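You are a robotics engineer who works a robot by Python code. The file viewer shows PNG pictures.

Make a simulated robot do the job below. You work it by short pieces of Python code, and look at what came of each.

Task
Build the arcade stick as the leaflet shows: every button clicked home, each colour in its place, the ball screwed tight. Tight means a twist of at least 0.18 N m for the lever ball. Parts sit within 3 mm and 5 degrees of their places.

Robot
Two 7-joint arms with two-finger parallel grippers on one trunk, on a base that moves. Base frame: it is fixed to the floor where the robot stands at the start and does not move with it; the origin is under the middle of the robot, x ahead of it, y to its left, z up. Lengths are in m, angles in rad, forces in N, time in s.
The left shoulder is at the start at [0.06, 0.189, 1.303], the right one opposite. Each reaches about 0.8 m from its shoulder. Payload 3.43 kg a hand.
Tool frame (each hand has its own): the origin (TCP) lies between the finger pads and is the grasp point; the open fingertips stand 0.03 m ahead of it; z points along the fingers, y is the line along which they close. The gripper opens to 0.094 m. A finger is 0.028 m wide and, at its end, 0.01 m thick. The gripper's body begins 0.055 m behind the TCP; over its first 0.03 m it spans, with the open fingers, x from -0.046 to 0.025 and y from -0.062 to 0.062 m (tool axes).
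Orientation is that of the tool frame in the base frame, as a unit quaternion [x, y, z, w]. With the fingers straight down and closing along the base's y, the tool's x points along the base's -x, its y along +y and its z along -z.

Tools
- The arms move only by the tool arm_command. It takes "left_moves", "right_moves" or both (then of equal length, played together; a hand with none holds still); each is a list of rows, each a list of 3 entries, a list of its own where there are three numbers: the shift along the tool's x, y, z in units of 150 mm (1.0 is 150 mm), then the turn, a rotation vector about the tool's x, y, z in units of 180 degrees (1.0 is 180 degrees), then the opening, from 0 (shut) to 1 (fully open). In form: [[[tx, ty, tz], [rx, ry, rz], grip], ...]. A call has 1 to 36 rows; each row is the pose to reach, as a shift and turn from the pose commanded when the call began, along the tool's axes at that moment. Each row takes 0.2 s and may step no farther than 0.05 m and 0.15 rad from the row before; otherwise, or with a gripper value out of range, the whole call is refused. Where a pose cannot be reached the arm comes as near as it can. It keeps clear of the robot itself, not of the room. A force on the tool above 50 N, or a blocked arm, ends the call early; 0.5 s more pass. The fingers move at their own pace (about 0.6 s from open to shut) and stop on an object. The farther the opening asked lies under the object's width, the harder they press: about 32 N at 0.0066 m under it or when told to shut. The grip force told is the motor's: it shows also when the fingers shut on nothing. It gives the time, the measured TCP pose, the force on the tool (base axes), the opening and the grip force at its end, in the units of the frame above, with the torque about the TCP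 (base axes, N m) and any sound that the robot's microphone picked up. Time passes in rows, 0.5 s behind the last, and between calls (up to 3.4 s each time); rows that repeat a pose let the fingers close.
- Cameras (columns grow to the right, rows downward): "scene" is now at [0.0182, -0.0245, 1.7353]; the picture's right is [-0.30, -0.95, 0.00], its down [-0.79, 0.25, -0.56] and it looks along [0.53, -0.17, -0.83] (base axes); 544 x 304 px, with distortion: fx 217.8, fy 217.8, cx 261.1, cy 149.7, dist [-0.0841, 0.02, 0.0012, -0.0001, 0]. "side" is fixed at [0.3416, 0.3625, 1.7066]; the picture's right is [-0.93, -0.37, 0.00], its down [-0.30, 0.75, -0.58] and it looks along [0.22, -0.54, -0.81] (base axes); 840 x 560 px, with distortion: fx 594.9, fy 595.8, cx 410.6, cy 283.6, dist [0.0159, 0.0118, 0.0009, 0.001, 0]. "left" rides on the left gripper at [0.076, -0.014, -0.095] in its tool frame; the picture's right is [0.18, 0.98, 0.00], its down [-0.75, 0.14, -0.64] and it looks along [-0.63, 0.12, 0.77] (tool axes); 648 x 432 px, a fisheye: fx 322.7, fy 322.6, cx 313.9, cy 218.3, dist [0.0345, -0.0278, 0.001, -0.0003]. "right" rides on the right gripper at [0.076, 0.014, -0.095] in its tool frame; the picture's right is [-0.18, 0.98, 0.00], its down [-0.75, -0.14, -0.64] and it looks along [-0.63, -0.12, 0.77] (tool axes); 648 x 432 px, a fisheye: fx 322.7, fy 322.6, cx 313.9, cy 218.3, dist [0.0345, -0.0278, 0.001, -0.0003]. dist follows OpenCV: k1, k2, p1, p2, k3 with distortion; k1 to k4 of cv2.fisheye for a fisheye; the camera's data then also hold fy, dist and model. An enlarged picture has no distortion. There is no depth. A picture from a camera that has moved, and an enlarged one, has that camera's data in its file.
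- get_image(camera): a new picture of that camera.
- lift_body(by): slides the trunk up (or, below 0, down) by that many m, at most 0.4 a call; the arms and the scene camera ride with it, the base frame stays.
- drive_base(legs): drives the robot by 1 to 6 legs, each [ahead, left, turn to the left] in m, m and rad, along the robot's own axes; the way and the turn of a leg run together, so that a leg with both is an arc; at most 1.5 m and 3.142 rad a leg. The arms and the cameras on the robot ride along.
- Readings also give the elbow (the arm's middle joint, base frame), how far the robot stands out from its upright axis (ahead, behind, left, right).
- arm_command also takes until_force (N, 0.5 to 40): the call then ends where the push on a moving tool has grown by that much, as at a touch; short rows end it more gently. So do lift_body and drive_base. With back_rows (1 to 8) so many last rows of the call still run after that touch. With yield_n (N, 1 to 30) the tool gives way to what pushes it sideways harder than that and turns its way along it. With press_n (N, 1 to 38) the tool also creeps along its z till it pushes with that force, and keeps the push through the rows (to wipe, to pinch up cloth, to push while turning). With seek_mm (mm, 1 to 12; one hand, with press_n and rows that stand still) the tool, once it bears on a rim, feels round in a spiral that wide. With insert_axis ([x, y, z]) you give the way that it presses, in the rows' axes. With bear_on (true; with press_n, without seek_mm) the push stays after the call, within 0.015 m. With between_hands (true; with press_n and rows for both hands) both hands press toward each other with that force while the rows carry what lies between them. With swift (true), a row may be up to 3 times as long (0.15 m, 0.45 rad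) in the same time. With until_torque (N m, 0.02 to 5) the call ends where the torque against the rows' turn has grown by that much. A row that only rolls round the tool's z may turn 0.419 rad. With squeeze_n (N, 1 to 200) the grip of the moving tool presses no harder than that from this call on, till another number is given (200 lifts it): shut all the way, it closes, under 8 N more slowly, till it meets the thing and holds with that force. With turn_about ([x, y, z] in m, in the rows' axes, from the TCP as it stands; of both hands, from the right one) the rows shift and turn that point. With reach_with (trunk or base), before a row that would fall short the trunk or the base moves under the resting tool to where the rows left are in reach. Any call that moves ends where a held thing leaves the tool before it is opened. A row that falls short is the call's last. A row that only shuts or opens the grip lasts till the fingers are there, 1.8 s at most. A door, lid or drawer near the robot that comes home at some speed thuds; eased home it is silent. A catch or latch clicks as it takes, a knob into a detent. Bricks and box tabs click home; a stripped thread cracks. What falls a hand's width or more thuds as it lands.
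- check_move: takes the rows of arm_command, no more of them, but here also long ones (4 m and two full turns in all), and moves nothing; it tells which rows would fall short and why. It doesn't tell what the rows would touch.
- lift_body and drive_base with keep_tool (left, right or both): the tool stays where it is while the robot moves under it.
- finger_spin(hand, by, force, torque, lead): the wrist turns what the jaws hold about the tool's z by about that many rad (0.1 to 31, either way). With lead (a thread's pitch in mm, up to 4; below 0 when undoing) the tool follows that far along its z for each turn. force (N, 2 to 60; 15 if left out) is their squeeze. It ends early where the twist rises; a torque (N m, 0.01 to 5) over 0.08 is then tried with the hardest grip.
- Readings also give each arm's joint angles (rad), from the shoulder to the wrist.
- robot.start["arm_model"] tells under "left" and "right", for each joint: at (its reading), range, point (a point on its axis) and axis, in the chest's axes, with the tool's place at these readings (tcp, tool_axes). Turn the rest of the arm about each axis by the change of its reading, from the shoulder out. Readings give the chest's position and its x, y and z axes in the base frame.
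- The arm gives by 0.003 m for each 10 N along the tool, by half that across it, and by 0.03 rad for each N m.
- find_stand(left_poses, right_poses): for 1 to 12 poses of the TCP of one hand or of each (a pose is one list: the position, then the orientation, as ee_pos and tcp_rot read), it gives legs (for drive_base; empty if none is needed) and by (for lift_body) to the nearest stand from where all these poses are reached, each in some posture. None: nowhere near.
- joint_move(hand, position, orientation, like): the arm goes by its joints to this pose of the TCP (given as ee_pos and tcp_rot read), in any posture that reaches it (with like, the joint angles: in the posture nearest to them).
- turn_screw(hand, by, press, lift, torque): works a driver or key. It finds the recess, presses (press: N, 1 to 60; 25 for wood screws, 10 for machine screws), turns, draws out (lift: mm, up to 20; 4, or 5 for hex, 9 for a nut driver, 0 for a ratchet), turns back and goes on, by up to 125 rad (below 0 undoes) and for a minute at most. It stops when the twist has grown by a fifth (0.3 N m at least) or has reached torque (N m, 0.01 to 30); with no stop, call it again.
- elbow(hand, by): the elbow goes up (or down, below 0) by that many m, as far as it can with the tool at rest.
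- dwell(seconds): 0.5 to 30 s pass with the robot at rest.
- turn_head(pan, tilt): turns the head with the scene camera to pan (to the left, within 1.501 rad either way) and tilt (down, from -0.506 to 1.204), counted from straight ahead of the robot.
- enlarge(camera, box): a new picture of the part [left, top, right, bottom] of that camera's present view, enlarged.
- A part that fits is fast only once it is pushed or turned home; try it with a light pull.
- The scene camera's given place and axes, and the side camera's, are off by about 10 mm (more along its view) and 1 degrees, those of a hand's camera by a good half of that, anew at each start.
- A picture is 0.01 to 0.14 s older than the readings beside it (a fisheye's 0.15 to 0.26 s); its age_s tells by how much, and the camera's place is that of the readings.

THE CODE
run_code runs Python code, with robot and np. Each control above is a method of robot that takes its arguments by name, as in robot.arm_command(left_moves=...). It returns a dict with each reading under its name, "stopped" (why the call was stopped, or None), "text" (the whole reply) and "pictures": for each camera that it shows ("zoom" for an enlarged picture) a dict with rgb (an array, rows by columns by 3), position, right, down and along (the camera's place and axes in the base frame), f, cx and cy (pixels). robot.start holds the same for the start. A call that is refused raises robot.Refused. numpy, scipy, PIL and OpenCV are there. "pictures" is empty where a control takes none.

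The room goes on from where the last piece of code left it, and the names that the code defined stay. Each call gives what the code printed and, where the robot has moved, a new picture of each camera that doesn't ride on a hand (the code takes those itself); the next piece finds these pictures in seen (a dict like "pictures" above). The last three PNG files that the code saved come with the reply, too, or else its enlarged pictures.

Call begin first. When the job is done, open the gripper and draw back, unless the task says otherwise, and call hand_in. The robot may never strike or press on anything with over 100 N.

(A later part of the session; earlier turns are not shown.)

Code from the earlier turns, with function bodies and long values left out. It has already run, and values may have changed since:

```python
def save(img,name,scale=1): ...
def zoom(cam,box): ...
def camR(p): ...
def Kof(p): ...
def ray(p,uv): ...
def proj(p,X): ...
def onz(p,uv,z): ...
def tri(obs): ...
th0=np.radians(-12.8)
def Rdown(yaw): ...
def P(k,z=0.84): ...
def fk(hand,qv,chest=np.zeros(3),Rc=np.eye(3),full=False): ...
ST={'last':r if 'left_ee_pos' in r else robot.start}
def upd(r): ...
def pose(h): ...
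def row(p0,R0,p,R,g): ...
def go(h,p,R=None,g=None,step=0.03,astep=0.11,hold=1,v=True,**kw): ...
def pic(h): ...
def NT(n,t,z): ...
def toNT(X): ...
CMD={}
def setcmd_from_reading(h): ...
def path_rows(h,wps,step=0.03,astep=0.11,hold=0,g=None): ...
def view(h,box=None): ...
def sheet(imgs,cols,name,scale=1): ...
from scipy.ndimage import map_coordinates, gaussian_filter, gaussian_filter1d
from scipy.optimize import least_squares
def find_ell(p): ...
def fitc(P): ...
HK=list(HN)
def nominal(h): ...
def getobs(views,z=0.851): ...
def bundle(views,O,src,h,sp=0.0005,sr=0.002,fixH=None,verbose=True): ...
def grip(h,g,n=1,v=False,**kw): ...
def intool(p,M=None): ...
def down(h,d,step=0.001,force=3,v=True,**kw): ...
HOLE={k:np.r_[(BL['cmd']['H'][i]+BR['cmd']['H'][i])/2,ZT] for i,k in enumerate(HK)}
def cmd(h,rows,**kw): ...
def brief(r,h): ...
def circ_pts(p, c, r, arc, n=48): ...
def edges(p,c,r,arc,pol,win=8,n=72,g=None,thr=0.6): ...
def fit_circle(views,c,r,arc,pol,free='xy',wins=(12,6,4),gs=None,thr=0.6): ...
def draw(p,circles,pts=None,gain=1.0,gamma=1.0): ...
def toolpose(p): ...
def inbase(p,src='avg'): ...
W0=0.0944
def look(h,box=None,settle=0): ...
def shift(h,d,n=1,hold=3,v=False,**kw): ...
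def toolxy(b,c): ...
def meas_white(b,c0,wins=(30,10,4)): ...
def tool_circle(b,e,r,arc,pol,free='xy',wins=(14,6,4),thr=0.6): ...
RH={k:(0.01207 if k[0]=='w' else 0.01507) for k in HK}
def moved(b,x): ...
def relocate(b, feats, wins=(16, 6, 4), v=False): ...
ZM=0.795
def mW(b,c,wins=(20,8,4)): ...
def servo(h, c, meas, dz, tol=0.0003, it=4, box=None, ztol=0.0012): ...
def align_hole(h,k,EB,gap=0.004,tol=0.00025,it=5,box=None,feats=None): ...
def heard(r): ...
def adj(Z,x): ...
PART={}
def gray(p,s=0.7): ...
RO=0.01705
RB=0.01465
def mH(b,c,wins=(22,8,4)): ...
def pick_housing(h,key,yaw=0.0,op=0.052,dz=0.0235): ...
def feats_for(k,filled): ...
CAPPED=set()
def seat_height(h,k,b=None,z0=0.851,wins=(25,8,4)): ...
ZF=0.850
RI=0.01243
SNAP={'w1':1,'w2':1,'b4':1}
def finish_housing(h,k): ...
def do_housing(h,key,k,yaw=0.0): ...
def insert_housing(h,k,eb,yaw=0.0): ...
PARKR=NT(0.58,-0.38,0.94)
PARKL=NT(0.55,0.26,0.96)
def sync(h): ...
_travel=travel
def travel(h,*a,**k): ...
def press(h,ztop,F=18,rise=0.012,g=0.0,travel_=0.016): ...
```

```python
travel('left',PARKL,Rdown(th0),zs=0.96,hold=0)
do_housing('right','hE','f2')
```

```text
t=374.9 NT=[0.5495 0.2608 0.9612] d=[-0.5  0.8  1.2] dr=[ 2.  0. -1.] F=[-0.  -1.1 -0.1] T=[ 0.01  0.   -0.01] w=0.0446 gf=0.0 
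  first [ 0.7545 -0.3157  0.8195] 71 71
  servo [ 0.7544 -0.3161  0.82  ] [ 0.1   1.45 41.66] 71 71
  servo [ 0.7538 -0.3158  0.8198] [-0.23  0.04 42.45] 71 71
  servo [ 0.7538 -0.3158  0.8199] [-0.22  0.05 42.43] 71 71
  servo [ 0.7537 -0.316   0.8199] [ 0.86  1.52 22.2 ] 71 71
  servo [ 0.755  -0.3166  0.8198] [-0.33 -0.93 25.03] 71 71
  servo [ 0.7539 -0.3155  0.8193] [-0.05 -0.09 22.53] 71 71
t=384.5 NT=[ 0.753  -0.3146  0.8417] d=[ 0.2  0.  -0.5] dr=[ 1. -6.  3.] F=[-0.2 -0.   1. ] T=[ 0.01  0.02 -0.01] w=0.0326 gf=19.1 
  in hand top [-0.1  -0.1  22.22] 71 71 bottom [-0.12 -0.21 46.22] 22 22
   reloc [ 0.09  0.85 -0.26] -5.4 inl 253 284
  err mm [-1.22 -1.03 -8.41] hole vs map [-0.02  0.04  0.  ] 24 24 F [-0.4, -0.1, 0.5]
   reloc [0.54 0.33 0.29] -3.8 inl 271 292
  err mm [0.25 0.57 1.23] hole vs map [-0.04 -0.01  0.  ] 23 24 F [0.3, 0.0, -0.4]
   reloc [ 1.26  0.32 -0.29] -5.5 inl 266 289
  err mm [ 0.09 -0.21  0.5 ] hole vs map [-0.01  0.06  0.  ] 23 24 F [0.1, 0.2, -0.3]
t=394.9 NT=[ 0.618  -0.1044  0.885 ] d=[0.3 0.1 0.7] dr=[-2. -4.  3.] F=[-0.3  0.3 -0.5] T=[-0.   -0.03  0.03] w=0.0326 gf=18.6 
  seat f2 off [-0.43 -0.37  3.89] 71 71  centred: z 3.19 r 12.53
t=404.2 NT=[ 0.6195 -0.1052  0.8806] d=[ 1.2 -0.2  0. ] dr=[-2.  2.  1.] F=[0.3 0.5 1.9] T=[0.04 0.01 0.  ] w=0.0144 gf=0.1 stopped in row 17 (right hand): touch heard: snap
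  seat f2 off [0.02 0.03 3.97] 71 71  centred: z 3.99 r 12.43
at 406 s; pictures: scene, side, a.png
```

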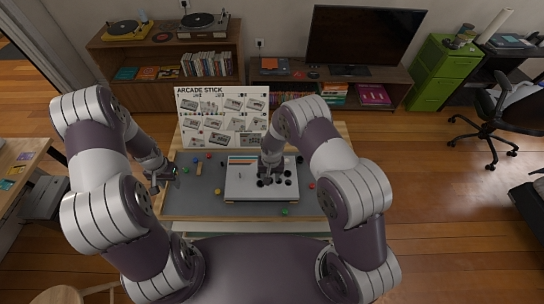

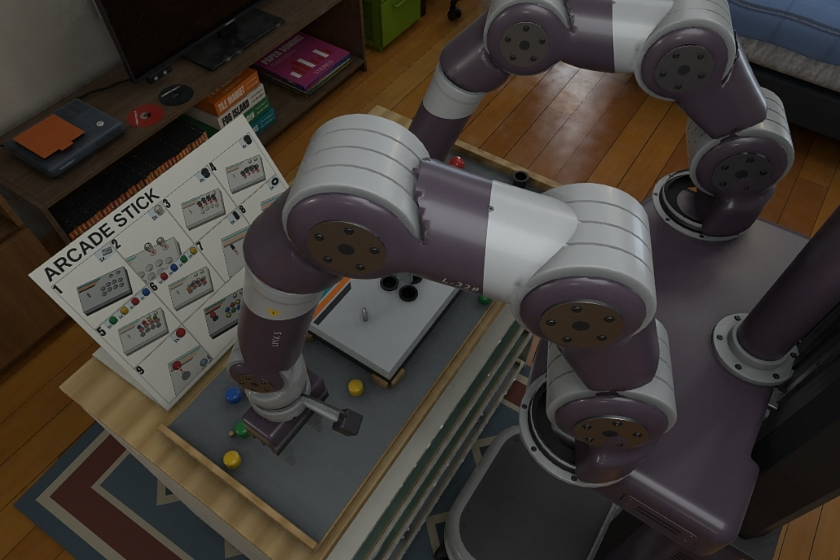

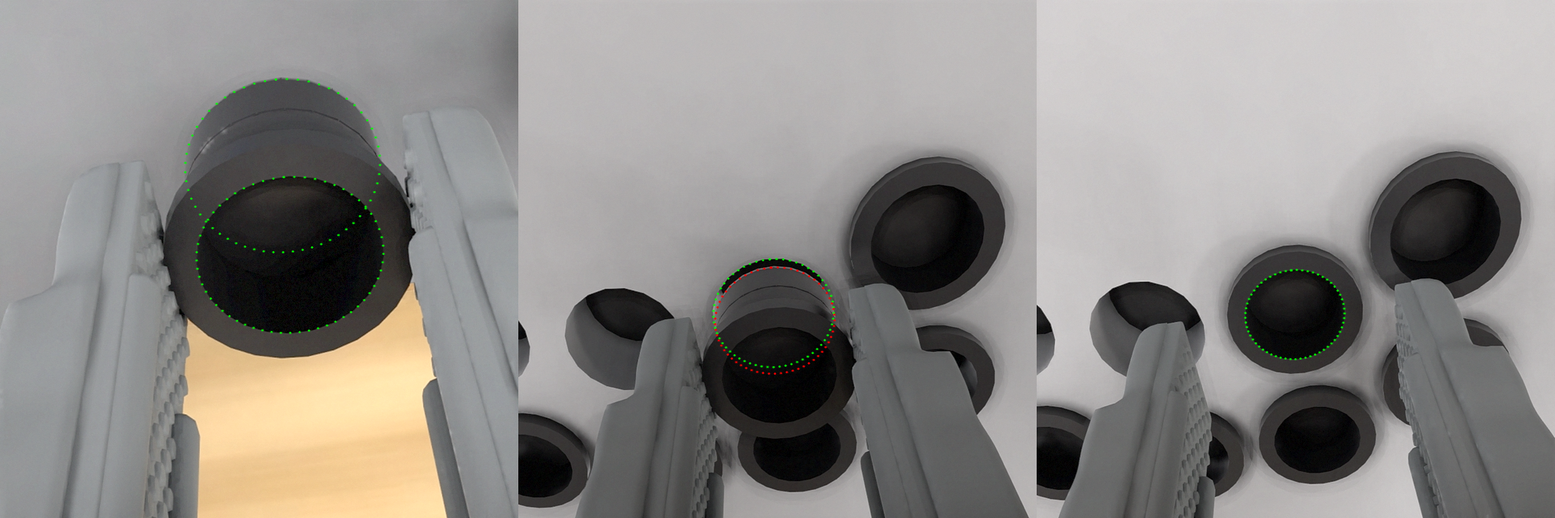

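```python
do_housing('right','hF','f3',yaw=np.pi/2)
```

```text
first [ 0.7467 -0.2516  0.82  ] 71 71
  servo [ 0.7462 -0.2522  0.8196] [ 0.12 -0.87 42.83] 71 71
  servo [ 0.7456 -0.2522  0.8205] [-1.01  0.49 42.16] 71 71
  servo [ 0.7456 -0.2522  0.8205] [-1.    0.49 42.14] 71 71
  servo [ 0.7459 -0.2526  0.82  ] [ 0.49  0.21 23.91] 71 71
t=416.1 NT=[ 0.7455 -0.2507  0.8436] d=[-0.   0.5  1.1] dr=[-5. -3. -0.] F=[0.1 0.2 0.6] T=[0.01 0.04 0.01] w=0.0327 gf=18.7 
  in hand top [-0.24 -0.11 23.38] 71 71 bottom [-0.28 -0.35 47.39] 22 22
   reloc [0.99 1.   0.62] -2.6 inl 203 222
  err mm [-2.47 -0.84 -8.23] hole vs map [0.01 0.   0.  ] 24 24 F [0.2, 0.4, 0.5]
   reloc [ 0.65  1.16 -0.13] -4.6 inl 194 215
  err mm [-0.08  0.09  1.05] hole vs map [-0.01  0.01  0.  ] 24 24 F [-0.1, -0.1, -0.2]
t=426.4 NT=[ 0.6172 -0.1449  0.8838] d=[ 0.7 -0.9 -0. ] dr=[-4. -4. -1.] F=[ 0.8 -0.5  0.2] T=[-0.03 -0.04  0.02] w=0.0327 gf=18.6 
  seat f3 off [0.46 0.54 3.98] 71 71  centred: z 4.68 r 12.41
t=436.3 NT=[ 0.6195 -0.1423  0.8812] d=[0.8 0.8 0. ] dr=[-1. -6. -1.] F=[1.4 0.  0.9] T=[0.01 0.05 0.  ] w=0.0137 gf=0.1 stopped in row 21 (right hand): touch heard: snap
  seat f3 off [0.   0.01 4.04] 70 71  centred: z 4.05 r 12.43
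at 438 s; pictures: scene, side, a.png
```

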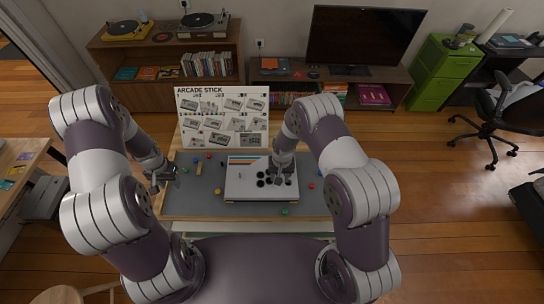

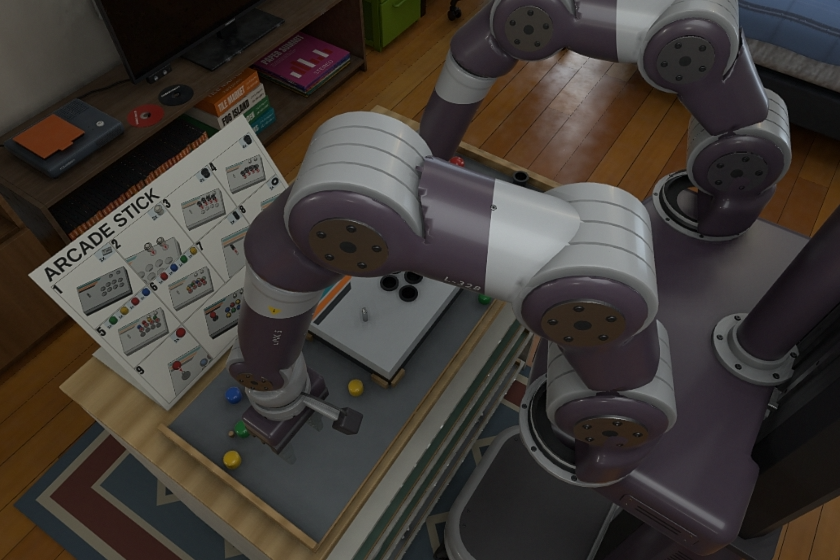

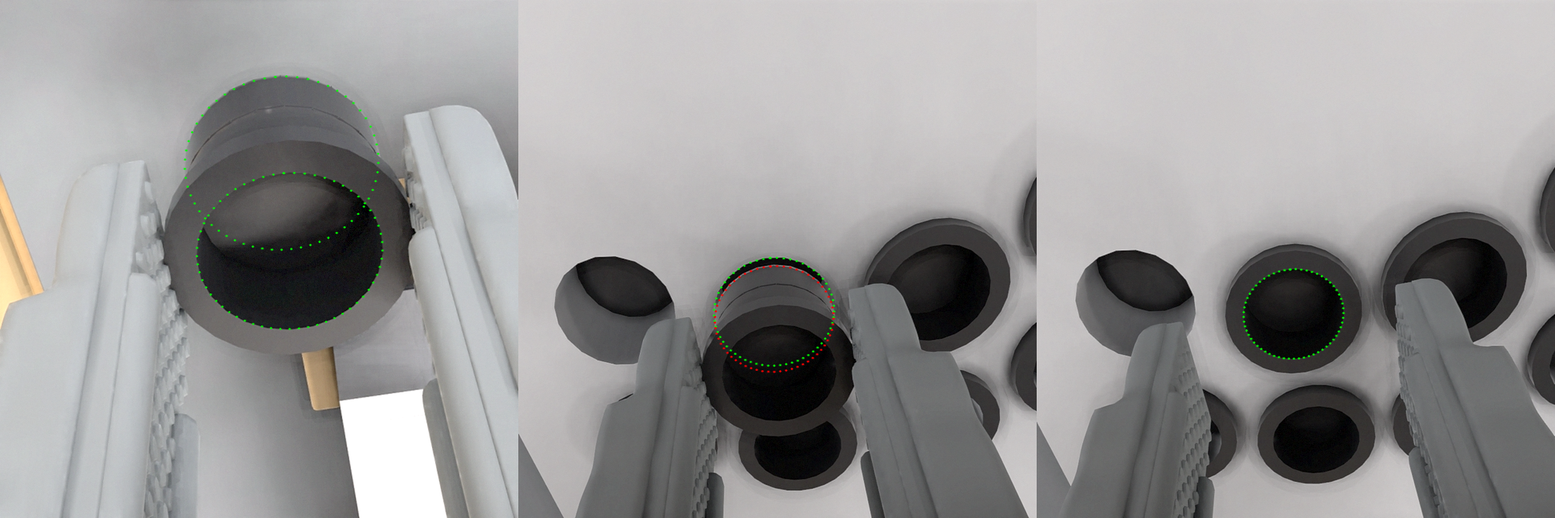

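```python
do_housing('right','hA','f4',yaw=-np.pi/2)
print(SNAP)
```

```text
first [ 0.5926 -0.4673  0.82  ] 71 71
  servo [ 0.5925 -0.4678  0.8185] [-0.44  0.06 42.75] 71 71
  servo [ 0.5925 -0.4678  0.8185] [-0.45  0.06 42.77] 71 71
  servo [ 0.5928 -0.4678  0.8198] [ 0.6   1.01 22.1 ] 57 57
  servo [ 0.5935 -0.4686  0.8191] [-0.79 -0.14 23.95] 58 58
  servo [ 0.5934 -0.4687  0.8188] [-0.5   0.16 24.3 ] 58 58
t=449.1 NT=[ 0.592  -0.4682  0.8442] d=[ 1.3 -1.1  2.4] dr=[-2. -6. -2.] F=[1.4 1.  0.9] T=[-0.   -0.04  0.01] w=0.0321 gf=19.0 
  in hand top [ 0.14 -0.11 24.38] 55 55 bottom [ 0.11 -0.12 48.38] 22 22
   reloc [0.57 0.63 0.67] -4.8 inl 145 155
  err mm [ -1.73  -2.67 -10.16] hole vs map [-0.01  0.02  0.  ] 24 24 F [-0.1, -0.4, -0.1]
   reloc [0.6  0.56 0.46] -3.6 inl 119 131
  err mm [0.33 1.52 0.62] hole vs map [-0.03 -0.03  0.  ] 23 24 F [0.0, -0.1, -0.3]
   reloc [0.26 0.28 0.43] -2.5 inl 120 131
  err mm [0.29 0.86 0.84] hole vs map [-0.04 -0.06  0.  ] 22 23 F [0.0, -0.3, 0.0]
   reloc [0.01 0.89 0.34] -4.9 inl 124 139
  err mm [0.46 0.3  0.03] hole vs map [-0.01  0.03  0.  ] 22 23 F [-0.6, -0.1, 0.1]
   reloc [0.07 0.86 0.24] -4.9 inl 125 138
  err mm [0.44 0.34 0.13] hole vs map [-0.02  0.03  0.  ] 23 23 F [1.1, -0.4, 0.0]
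   reloc [0.63 0.41 0.71] -3.5 inl 123 140
  err mm [-0.36 -0.26  0.38] hole vs map [-0.01 -0.01  0.  ] 23 23 F [0.2, -0.1, -0.3]
t=463.8 NT=[ 0.6117 -0.1833  0.8844] d=[ 0.8 -0.7  3.2] dr=[ 0. -4.  3.] F=[-2.   0.6  0.5] T=[-0.02  0.05 -0.02] w=0.0321 gf=18.5 
  seat f4 off [-0.47  0.24  3.81] 59 59  centred: z 3.01 r 12.44
t=473.5 NT=[ 0.6114 -0.182   0.8818] d=[1.5 0.6 0. ] dr=[-4. -4.  3.] F=[1.4 0.5 1.8] T=[ 0.03 -0.02 -0.02] w=0.0141 gf=0.1 stopped in row 19 (right hand): touch heard: snap
  seat f4 off [0.05 0.02 3.84] 59 59  centred: z 3.94 r 12.42
{'w1': 1, 'w2': 1, 'b4': 1, 'b3': ['heard: snap'], 'b2': ['heard: snap'], 'b1': ['heard: snap'], 'f1': ['heard: snap'], 'f2': ['heard: snap'], 'f3': ['heard: snap'], 'f4': ['heard: snap']}
at 475 s; pictures: scene, side, a.png
```

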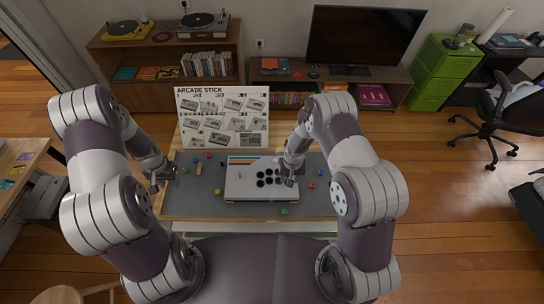

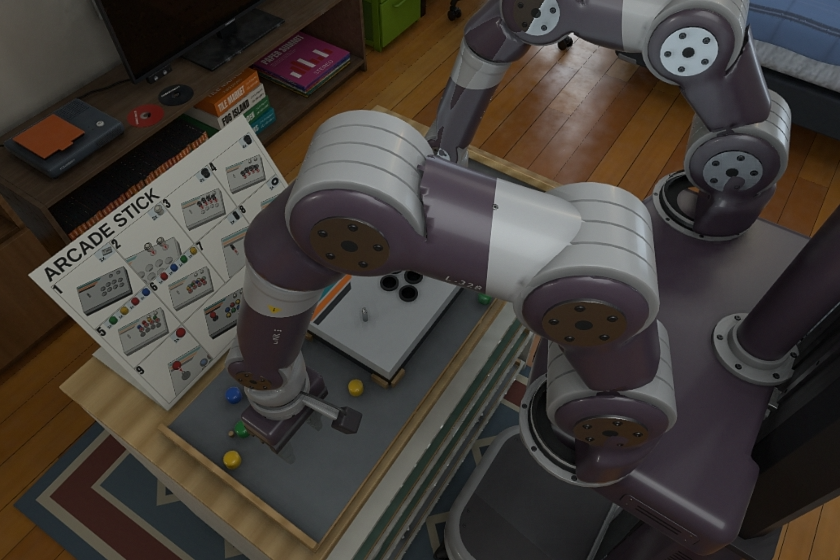

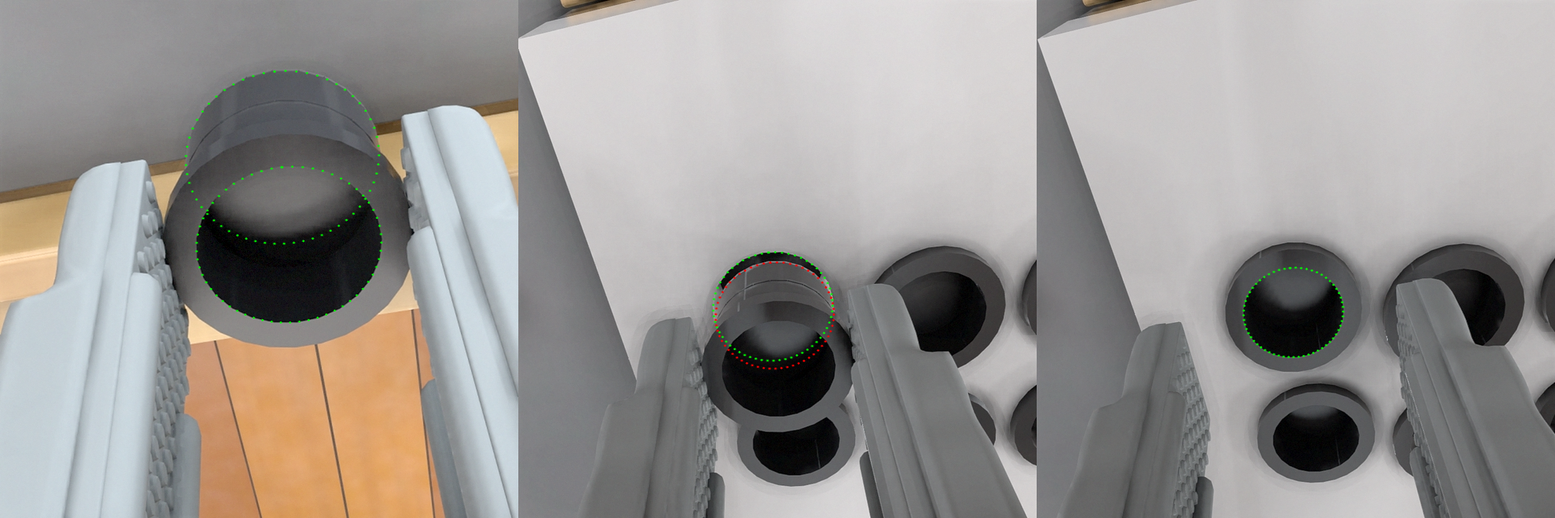

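```python
h='right';c=PART['greenR']
VC=[]
travel(h,[c[0],c[1],0.89],Rdown(th0),zs=0.92,g=0.05/W0);VC.append(look(h,[240,50,400,210]))
go(h,[c[0],c[1],0.89],Rdown(th0-1.3),hold=5);VC.append(look(h,[240,50,400,210]))
go(h,[c[0],c[1],0.89],Rdown(th0+1.3),hold=5);VC.append(look(h,[240,50,400,210]))
go(h,[c[0],c[1],0.89],Rdown(th0),hold=2)
sheet([draw(b,[(c,0.012)],gain=1.6,gamma=0.8) for b in VC],3,'a.png',0.8)
z1=zoom('side',[340,372,372,402]);z2=zoom('side',[215,410,260,475]);sheet([z1['rgb'],z2['rgb']],2,'b.png',0.9)
```

```text
t=478.0 NT=[ 0.5025 -0.1661  0.8898] d=[ 0.9 -0.4 -0.2] dr=[-4. -4.  3.] F=[-0.9  0.3 -0.3] T=[ 0.01  0.02 -0.03] w=0.0499 gf=0.0 
t=481.5 NT=[ 0.5027 -0.1661  0.888 ] d=[ 1.1 -0.4 -2. ] dr=[-6. -6. -1.] F=[-0.2  0.1  1. ] T=[ 0.05 -0.04 -0.01] w=0.0499 gf=0.1 
t=488.0 NT=[ 0.502  -0.1656  0.8873] d=[ 0.4  0.1 -2.7] dr=[-4. -1.  1.] F=[ 1.  -0.7  0.3] T=[-0.01  0.01 -0.02] w=0.0499 gf=0.1 
t=491.2 NT=[ 0.502  -0.1661  0.8875] d=[ 0.4 -0.4 -2.5] dr=[-4. -4.  1.] F=[0.4 0.8 0.1] T=[-0.03 -0.03  0.02] w=0.0499 gf=0.1
at 491 s; pictures: scene, side, a.png, b.png
```

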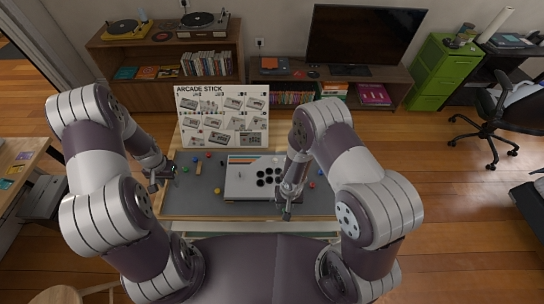

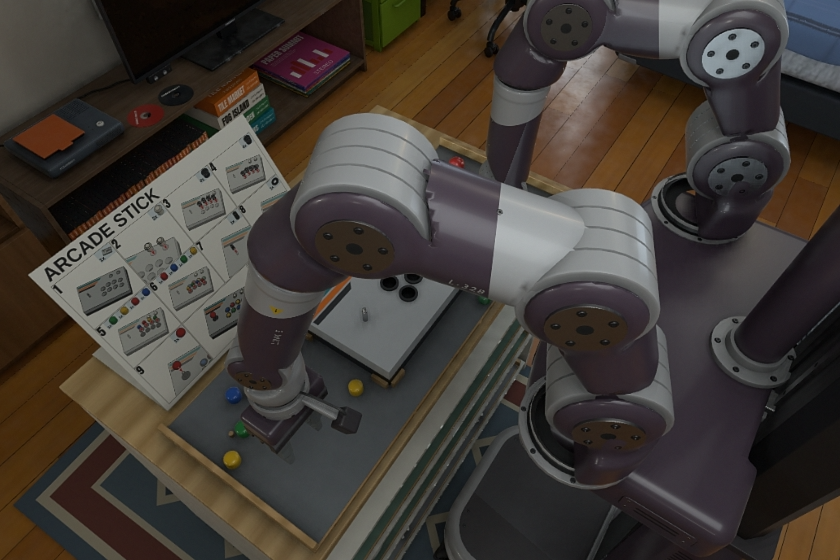

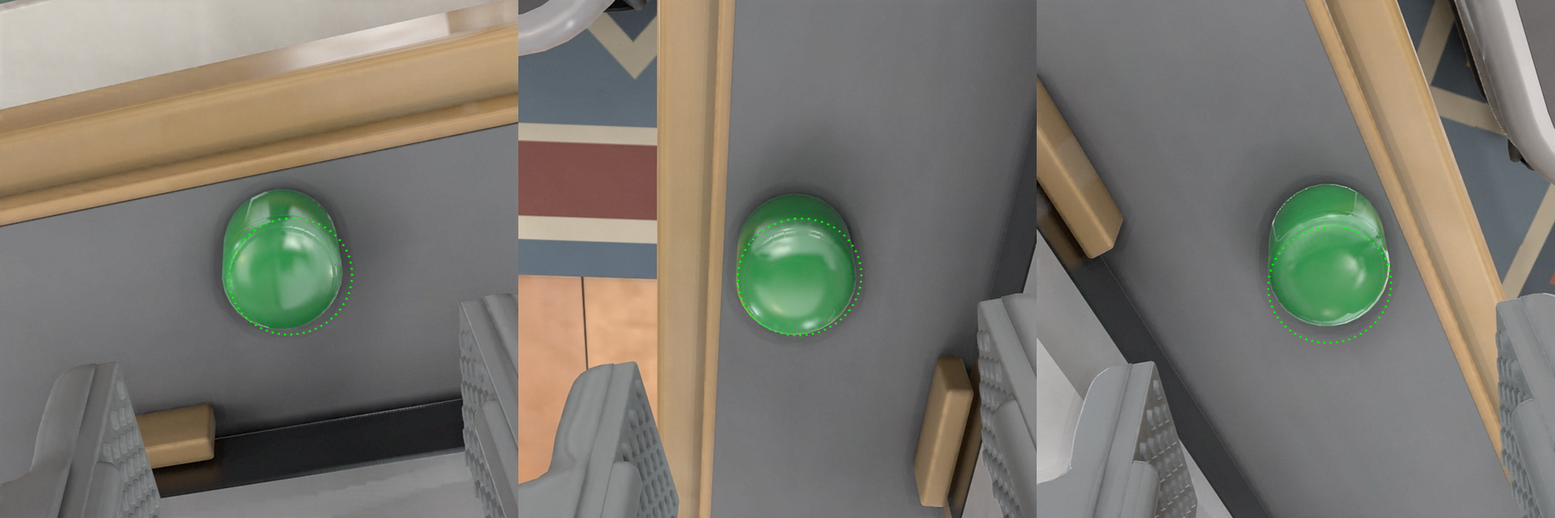

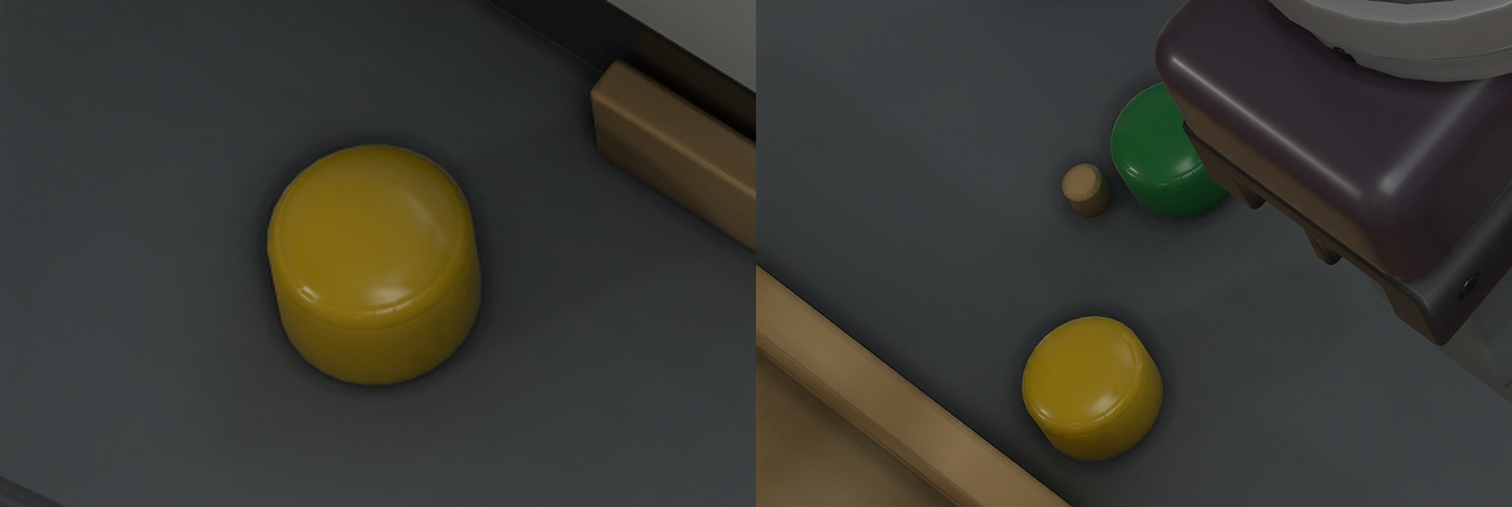

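```python
def chroma(p,col):
    I=p['rgb'].astype(float);R_,G_,B_=I[...,0],I[...,1],I[...,2];S=I.mean(2)+25
    v={'green':G_-np.maximum(R_,B_),'red':R_-np.maximum(G_,B_),'blue':B_-np.maximum(R_,G_),'yellow':np.minimum(R_,G_)-B_}[col]
    return gaussian_filter(np.clip(v/S,-0.03,0.35)*200,1.0)
def fit_multi(views,gs,c,model,free='xy',wins=(20,8,4),extra=None,thr=1.0):
    # model(c,ex) -> list of (centre,r,arc,pol)
    c=np.array(c,float);ex=np.array(extra if extra is not None else [],float)
    def un(x):
        cc=c.copy();cc[:2]=x[:2];i=2
        if 'z' in free: cc[2]=x[2];i=3
        return cc,(x[i:] if 'e' in free else ex)
    for w in wins:
        E=[[edges(p,f[0],f[1],f[2],f[3],w,g=g,thr=thr) for f in model(c,ex)] for p,g in zip(views,gs)]
        x0=np.r_[c[:2],[c[2]] if 'z' in free else [],ex if 'e' in free else []]
        def res(x):
            cc,e_=un(x);out=[]
            for p,Es in zip(views,E):
                for f,e in zip(model(cc,e_),Es):
                    if len(e): out.append((np.linalg.norm(np.atleast_2d(onz(p,e,f[0][2]))[:,:2]-f[0][:2],axis=1)-f[1])/abs(p['position'][2]-f[0][2])*0.15)
            return np.concatenate(out)*1000
        s=least_squares(res,x0,loss='cauchy',f_scale=0.15 if w<10 else 0.5,x_scale=1e-3);c,ex=un(s.x)
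    f=s.fun
    return c,ex,dict(n=len(f),inl=int((np.abs(f)<0.25).sum()),med=round(float(np.median(np.abs(f))),3))
# c = centre of the cap's bottom
capm=lambda c,ex:[(c,ex[0],(-80,80),-1),(c+[0,0,ex[1]],ex[0],(100,260),-1)]
gs=[chroma(b,'green') for b in VC]
c0=np.r_[PART['greenR'][:2],ZM]
out=[]
for b,g in zip(VC,gs):
    cc,ex,i=fit_multi([b],[g],c0,capm,'xye',extra=[0.0118,0.015],wins=(30,10,4,4));print(toNT(cc),ex,i)
    out.append(draw(b,[(cc,ex[0]),(cc+[0,0,ex[1]],ex[0],(255,0,0))],gain=1.6,gamma=0.8))
cc,ex,i=fit_multi(VC,gs,cc,capm,'xyze',extra=ex,wins=(12,8,8));print(toNT(cc),ex,i)
sheet(out,3,'a.png',0.8)
```

```text
[ 0.5021 -0.1675  0.795 ] [0.0118 0.0145] {'n': 64, 'inl': 61, 'med': 0.032}
[ 0.5012 -0.1674  0.795 ] [0.0117 0.0148] {'n': 64, 'inl': 64, 'med': 0.033}
[ 0.5008 -0.1676  0.795 ] [0.0117 0.0149] {'n': 64, 'inl': 63, 'med': 0.049}
[ 0.5011 -0.1675  0.7946] [0.0116 0.0153] {'n': 187, 'inl': 113, 'med': 0.143}
at 491 s; pictures: a.png
```

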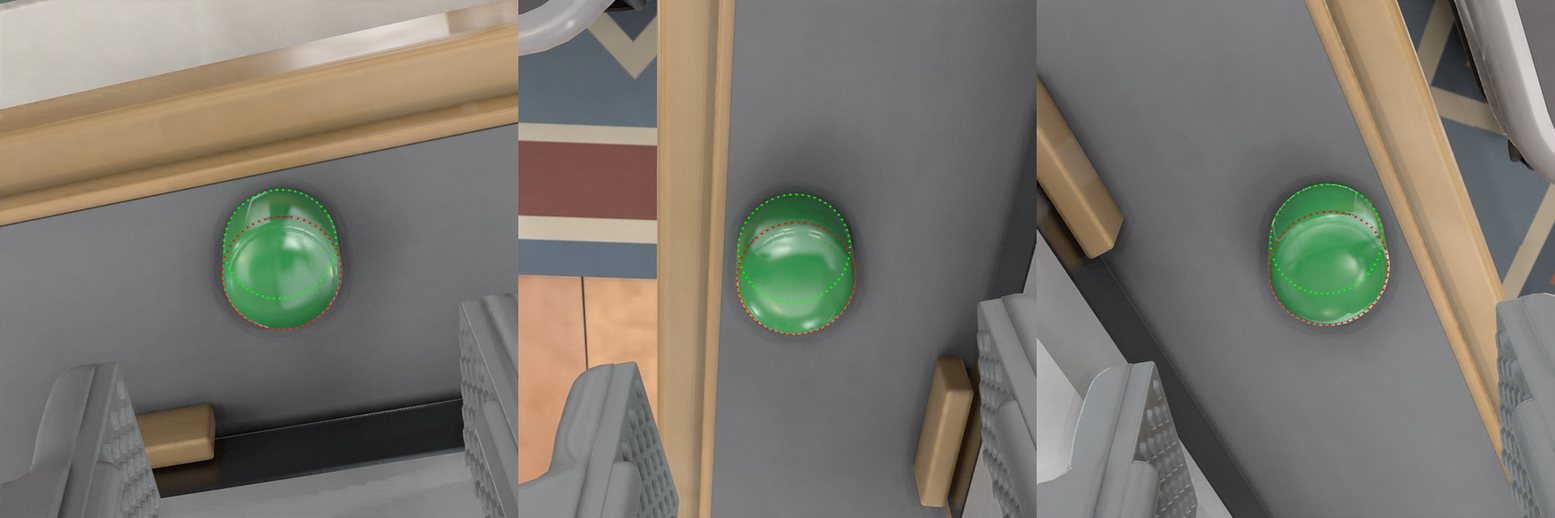

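```python
RC=0.01172;HC=0.0147
def mC(col):
    def f(b,c,wins=(20,8,4)):
        g=[chroma(b,col)]
        c,ex,i=fit_multi([b],g,c,capm,'xy',extra=[RC,HC],wins=wins)
        c,ex,i=fit_multi([b],g,c,capm,'xyz',extra=[RC,HC],wins=(5,4))
        return c,RC,i
    return f
def pick_cap(h,key,col,yaw=0.0,op=0.040,dz=0.0385):
    c=PART[key].copy();c[2]=0.7955;m=mC(col)
    travel(h,[c[0],c[1],c[2]+0.075],Rdown(th0+yaw),zs=0.92,g=op/W0,v=False)
    b=look(h,[240,60,400,220] if h=='right' else [215,60,375,220])
    c,r_,i=m(b,c,wins=(40,14,6));print('  first',toNT(c),i['inl'],i['n'])
    save(draw(b,[(c,RC),(c+[0,0,HC],RC)],gain=1.6,gamma=0.8),'a.png')
    assert i['inl']>45 and abs(c[2]-0.7955)<0.004
    d=c-(b['P0']+b['R0'].apply([0,0,0.056]));shift(h,d,n=3,hold=3)
    box=[250,90,400,240] if h=='right' else [225,90,375,240]
    b,c,e=servo(h,c,m,0.056,it=2,tol=0.001,ztol=0.003,box=box)
    b,c,e=servo(h,c,m,dz,it=5,tol=0.0007,ztol=0.001,box=box)
    im0=draw(b,[(c,RC),(c+[0,0,HC],RC)],gain=1.6,gamma=0.8)
    grip(h,0.0,n=3,v=True,squeeze_n=20)
    shift(h,[0,0,0.03],n=3)
    b=look(h,box);c=b['P0']+b['R0'].apply([e[0],0,e[2]])
    hm=lambda c,ex:[(c,ex[0],(-65,65),-1),(c+[0,0,ex[1]],ex[0],(135,225),-1)]
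    c,ex,i=fit_multi([b],[chroma(b,col)],c,hm,'xy',extra=[RC,HC],wins=(14,6,4));eb=toolxy(b,c)
    print('  in hand',np.round(eb*1000,2),i)
    return eb,[im0,draw(b,[(c,RC),(c+[0,0,HC],RC)],gain=1.6,gamma=0.8)]
eb,ims=pick_cap('right','greenR','green')
sheet(ims,2,'a.png')
```

```text
first [ 0.5006 -0.1676  0.7943] 61 64
  servo [ 0.5011 -0.1675  0.7945] [ 0.12  0.45 55.64] 56 64
  servo [ 0.5011 -0.1675  0.7945] [ 0.12  0.45 55.65] 56 64
  servo [ 0.5014 -0.1665  0.7951] [-0.93  0.14 38.7 ] 49 62
  servo [ 0.501  -0.1674  0.7954] [ 0.79 -0.46 37.7 ] 50 62
  servo [ 0.5015 -0.1666  0.7949] [-0.46  1.04 38.91] 49 63
  servo [ 0.5015 -0.1675  0.795 ] [ 0.47 -0.88 38.98] 50 63
t=500.7 NT=[ 0.5021 -0.1663  0.8331] d=[ 1.1 -0.2 -0.2] dr=[-6.  1.  1.] F=[-0.2 -0.5  1. ] T=[0.03 0.01 0.01] w=0.0226 gf=17.4 
  in hand [ 0.51 -0.1  38.98] {'n': 44, 'inl': 37, 'med': 0.11}
at 502 s; pictures: scene, side, a.png
```

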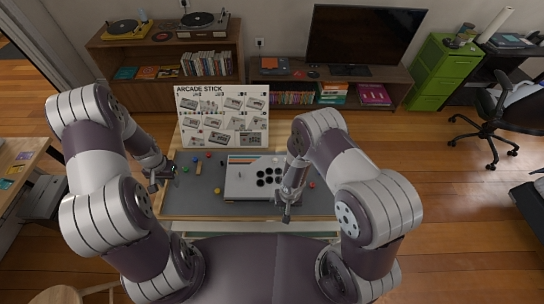

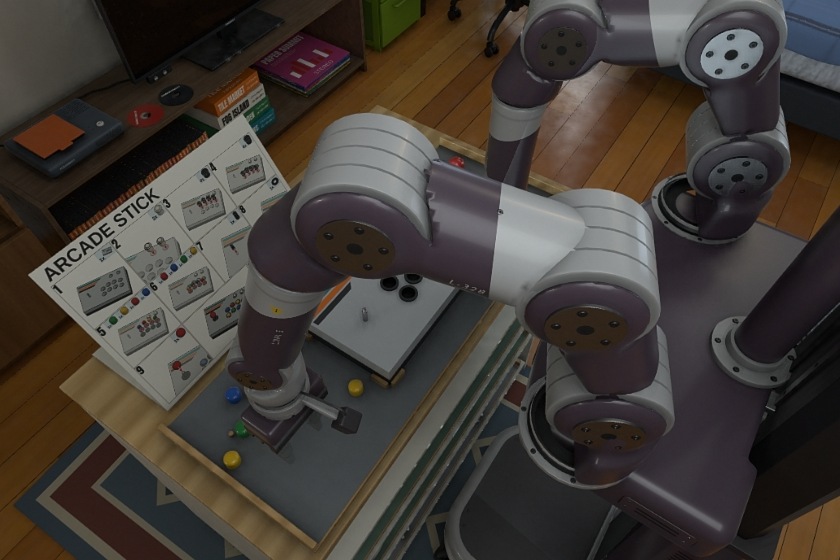

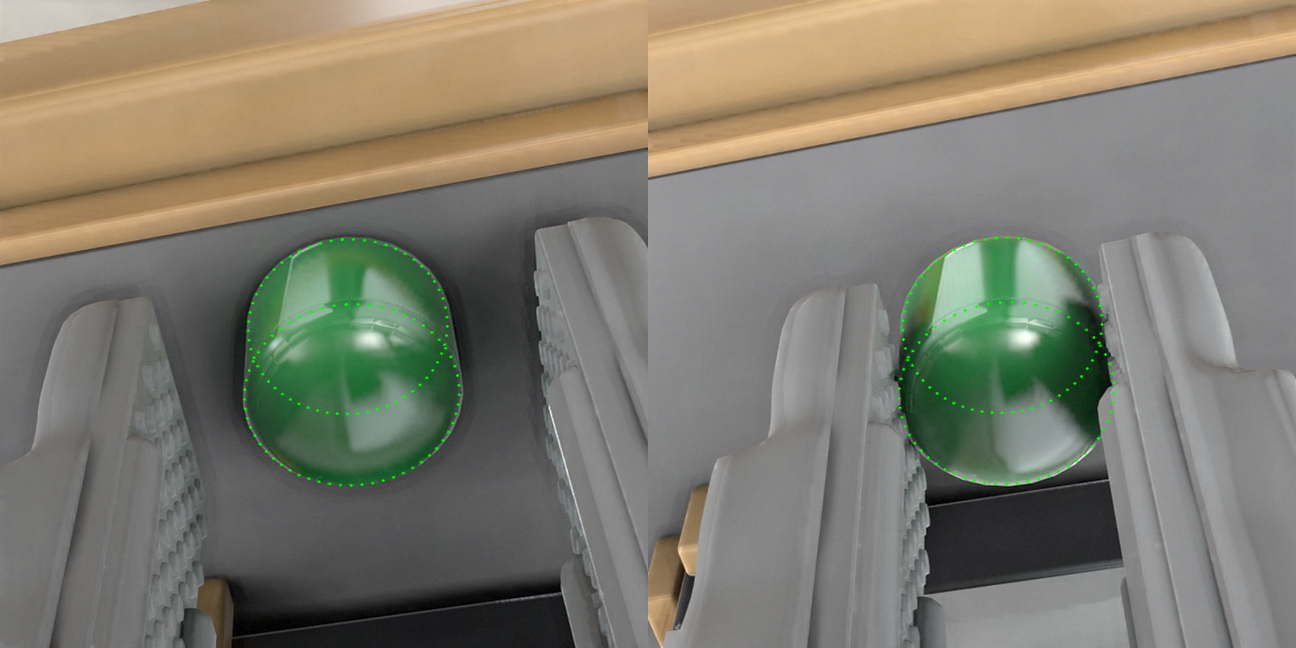

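```python
def feats2(k=None):
    F=[]
    for m in HK:
        if m[0]=='w': continue
        F.append((HOLE[m],RO,(-75,75),1))
        if m!=k:
            F.append((np.r_[HOLE[m][:2],ZF],RO,(105,255),1))
            if m not in CAPPED: F.append((np.r_[HOLE[m][:2],ZF],RI,(0,355),1))
    if k and k not in CAPPED: F.append((np.r_[HOLE[k][:2],ZF],RI,(-55,55),1))
    return F
WBOX={'left':[190,30,420,260],'right':[215,30,445,260]}
def align_cap(h,k,EB,gap=0.004,tol=0.00045,it=8):
    tg=np.r_[HOLE[k][:2],ZF]
    for j in range(it):
        b=look(h,WBOX[h]);b=relocate(b,feats2(k),wins=(12,6,4),v=True)
        c,_,i=fit_circle([b],tg,RI,(-55,55),1,'xy',wins=(4,3))
        pb=b['P0']+b['R0'].apply(EB);d=tg-pb;d[2]+=gap
        print('  err mm',np.round(toNT(d)*1000,2),'bore vs map',np.round(toNT(c-tg)*1000,2),i['inl'],i['n'],'F',ST['last'][h+'_ft_force'])
        if np.hypot(d[0],d[1])<tol and abs(d[2])<0.0015: break
        if j<it-1: shift(h,d*([1,1,1] if abs(d[2])>0.0015 else [0.7,0.7,0]),n=1+int(abs(d[2])/0.005),hold=3)
    return b,tg,pb
def insert_cap(h,k,eb):
    travel(h,np.r_[HOLE[k][:2],ZF+eb[2]+0.012],Rdown(th0),zs=0.92 if h=='right' else 0.95,v=False)
    b,c,pb=align_cap(h,k,eb)
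    im=draw(b,[(c,RI),(pb,RC,(255,0,0))],gain=1.6,gamma=0.8)
    d=b['P0'][2]-(ZF+0.031+0.001)
    r=down(h,d,0.0007,5)
    return r,im,b['P0'][2]
r,im,_=insert_cap('right','b4',eb)
b=look(h,settle=0.5);brief(ST['last'],h)
sheet([im,draw(b,[],gain=1.6,gamma=0.8)],2,'a.png')
```

```text
reloc [-0.03 -0.29  1.09] -4.7 inl 401 435
  err mm [ 0.5   0.41 -7.67] bore vs map [-0.  0.  0.] 13 13 F [0.1, -0.3, -0.2]
   reloc [-0.03 -0.25 -0.39] -4.9 inl 379 405
  err mm [-0.   -0.8  -1.02] bore vs map [-0.02 -0.02  0.  ] 14 15 F [-0.1, -1.1, -0.1]
   reloc [-0.08 -0.32 -0.33] -4.9 inl 377 404
  err mm [ 0.   -0.73 -1.08] bore vs map [-0.01  0.02  0.  ] 14 16 F [-0.1, -0.2, -0.5]
   reloc [-0.05  0.85  0.49] -5.7 inl 385 415
  err mm [-0.9   0.73 -1.79] bore vs map [-0. -0.  0.] 16 18 F [0.2, 0.5, -0.1]
   reloc [ 0.66 -0.21  0.68] -4.6 inl 366 398
  err mm [0.22 0.06 0.65] bore vs map [-0.02 -0.02  0.  ] 14 14 F [-0.1, -0.9, -1.1]
t=511.9 NT=[ 0.6522 -0.1827  0.8814] d=[ 0.  -0.8  0.2] dr=[-4. -2.  1.] F=[ 0.2 -0.2 -0.6] T=[ 0.    0.   -0.02] w=0.0226 gf=17.1 
t=512.4 NT=[ 0.6522 -0.1826  0.8814] d=[ 0.  -0.7  0.2] dr=[-6. -3.  1.] F=[ 0.1 -0.1 -0.6] T=[0.03 0.02 0.01] w=0.0226 gf=17.3
at 512 s; pictures: scene, side, a.png
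```

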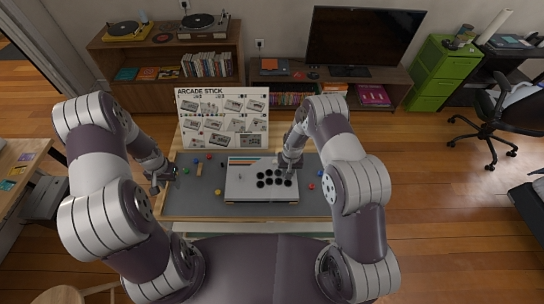

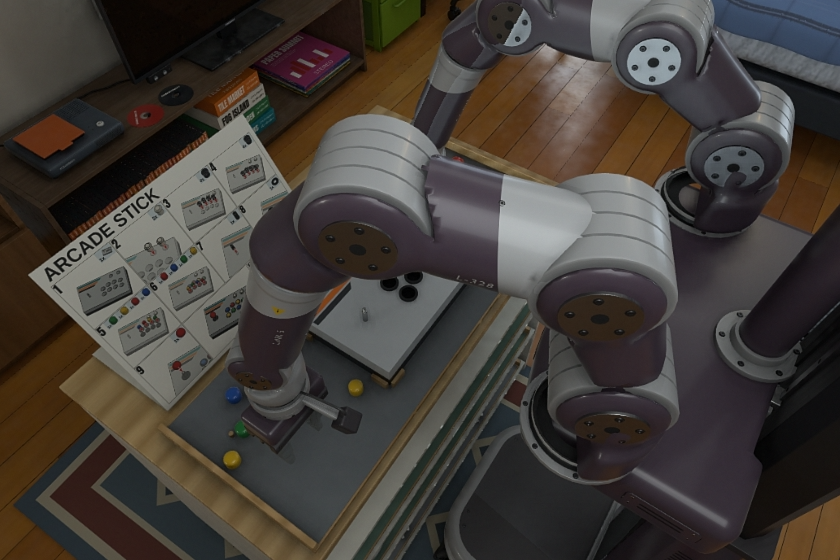

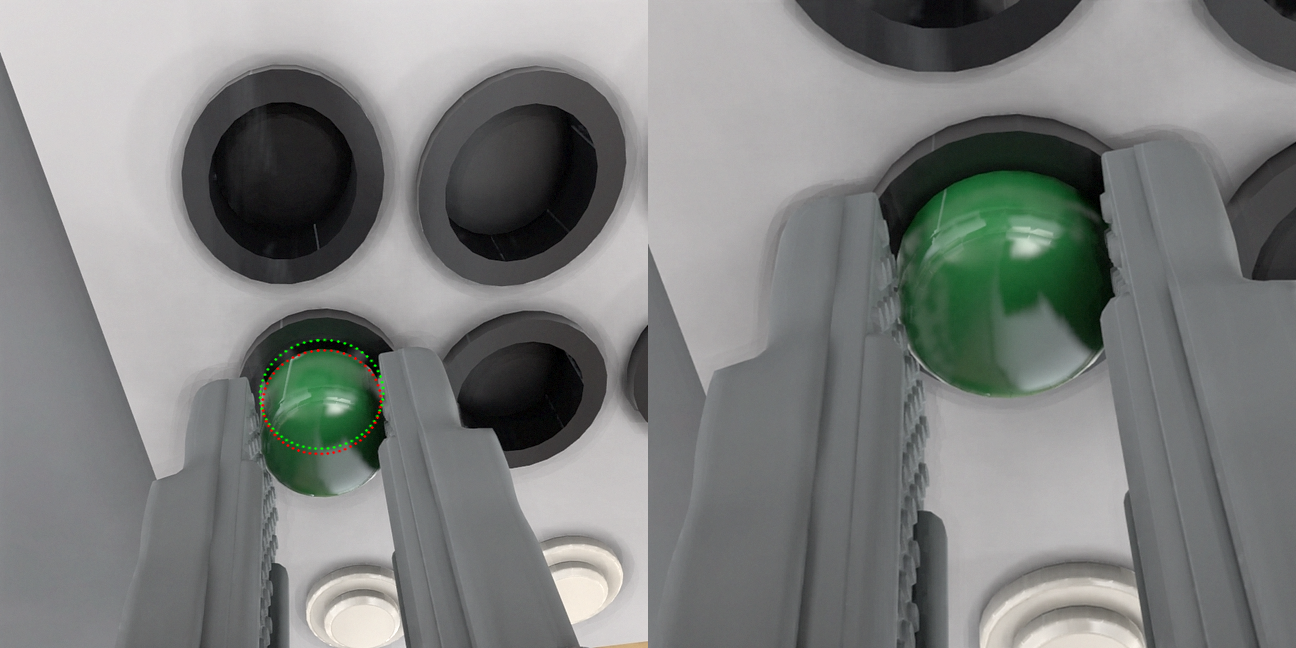

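```python
def cap_height(h,k,col,z0=0.853,b=None):
    if b is None:
        b=look(h,WBOX[h]);b=relocate(b,feats2(),wins=(12,6,4))
    g=[chroma(b,col)]
    c,r_,i=fit_circle([b],np.r_[HOLE[k][:2],z0],RC,(110,250),-1,'z',wins=(25,8,4),gs=g,thr=1.0)
    c2,r2,i2=fit_circle([b],c,RC,(90,270),-1,'xy',wins=(6,4),gs=g,thr=1.0)
    print('  cap',k,'shoulder above flange',round((c[2]-ZF)*1000,2),i['inl'],i['n'],'off',np.round(toNT(c2-c)*1000,2))
    return b,c
grip(h,0.031/W0,n=2,v=True)
shift(h,[0,0,0.018],n=2,hold=0);grip(h,0.045/W0,n=4);CAPPED.add('b4')
b,c=cap_height(h,'b4','green');im0=draw(b,[(c,RC)],gain=1.6,gamma=0.8)
shift(h,(HOLE['b4']-b['P0'])*[1,1,0],hold=0)
r=press(h,c[2]+0.002,g=0.0);SNAP['cb4']=heard(r)
shift(h,[0,0,0.9-CMD[h][0][2]],n=2,hold=0);grip(h,0.045/W0,n=4)
b,c=cap_height(h,'b4','green');sheet([im0,draw(b,[(c,RC)],gain=1.6,gamma=0.8)],2,'a.png')
```

```text
t=513.3 NT=[ 0.6524 -0.1824  0.8827] d=[ 0.3 -0.5  1.5] dr=[-4. -2.  1.] F=[-0.3 -0.1  1. ] T=[ 0.01 -0.01 -0.01] w=0.0303 gf=0.2 
  cap b4 shoulder above flange 1.86 23 28 off [0.05 0.05 0.  ]
t=523.0 NT=[ 0.6521 -0.1838  0.8861] d=[ 1.1 -1.   0. ] dr=[-4. -0.  1.] F=[-0.2 -1.   1.2] T=[-0.01 -0.01 -0.03] w=0.0 gf=25.2 stopped in row 17 (right hand): touch heard: snap
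  cap b4 shoulder above flange 2.08 24 28 off [-0.02 -0.05  0.  ]
at 525 s; pictures: scene, side, a.png
```

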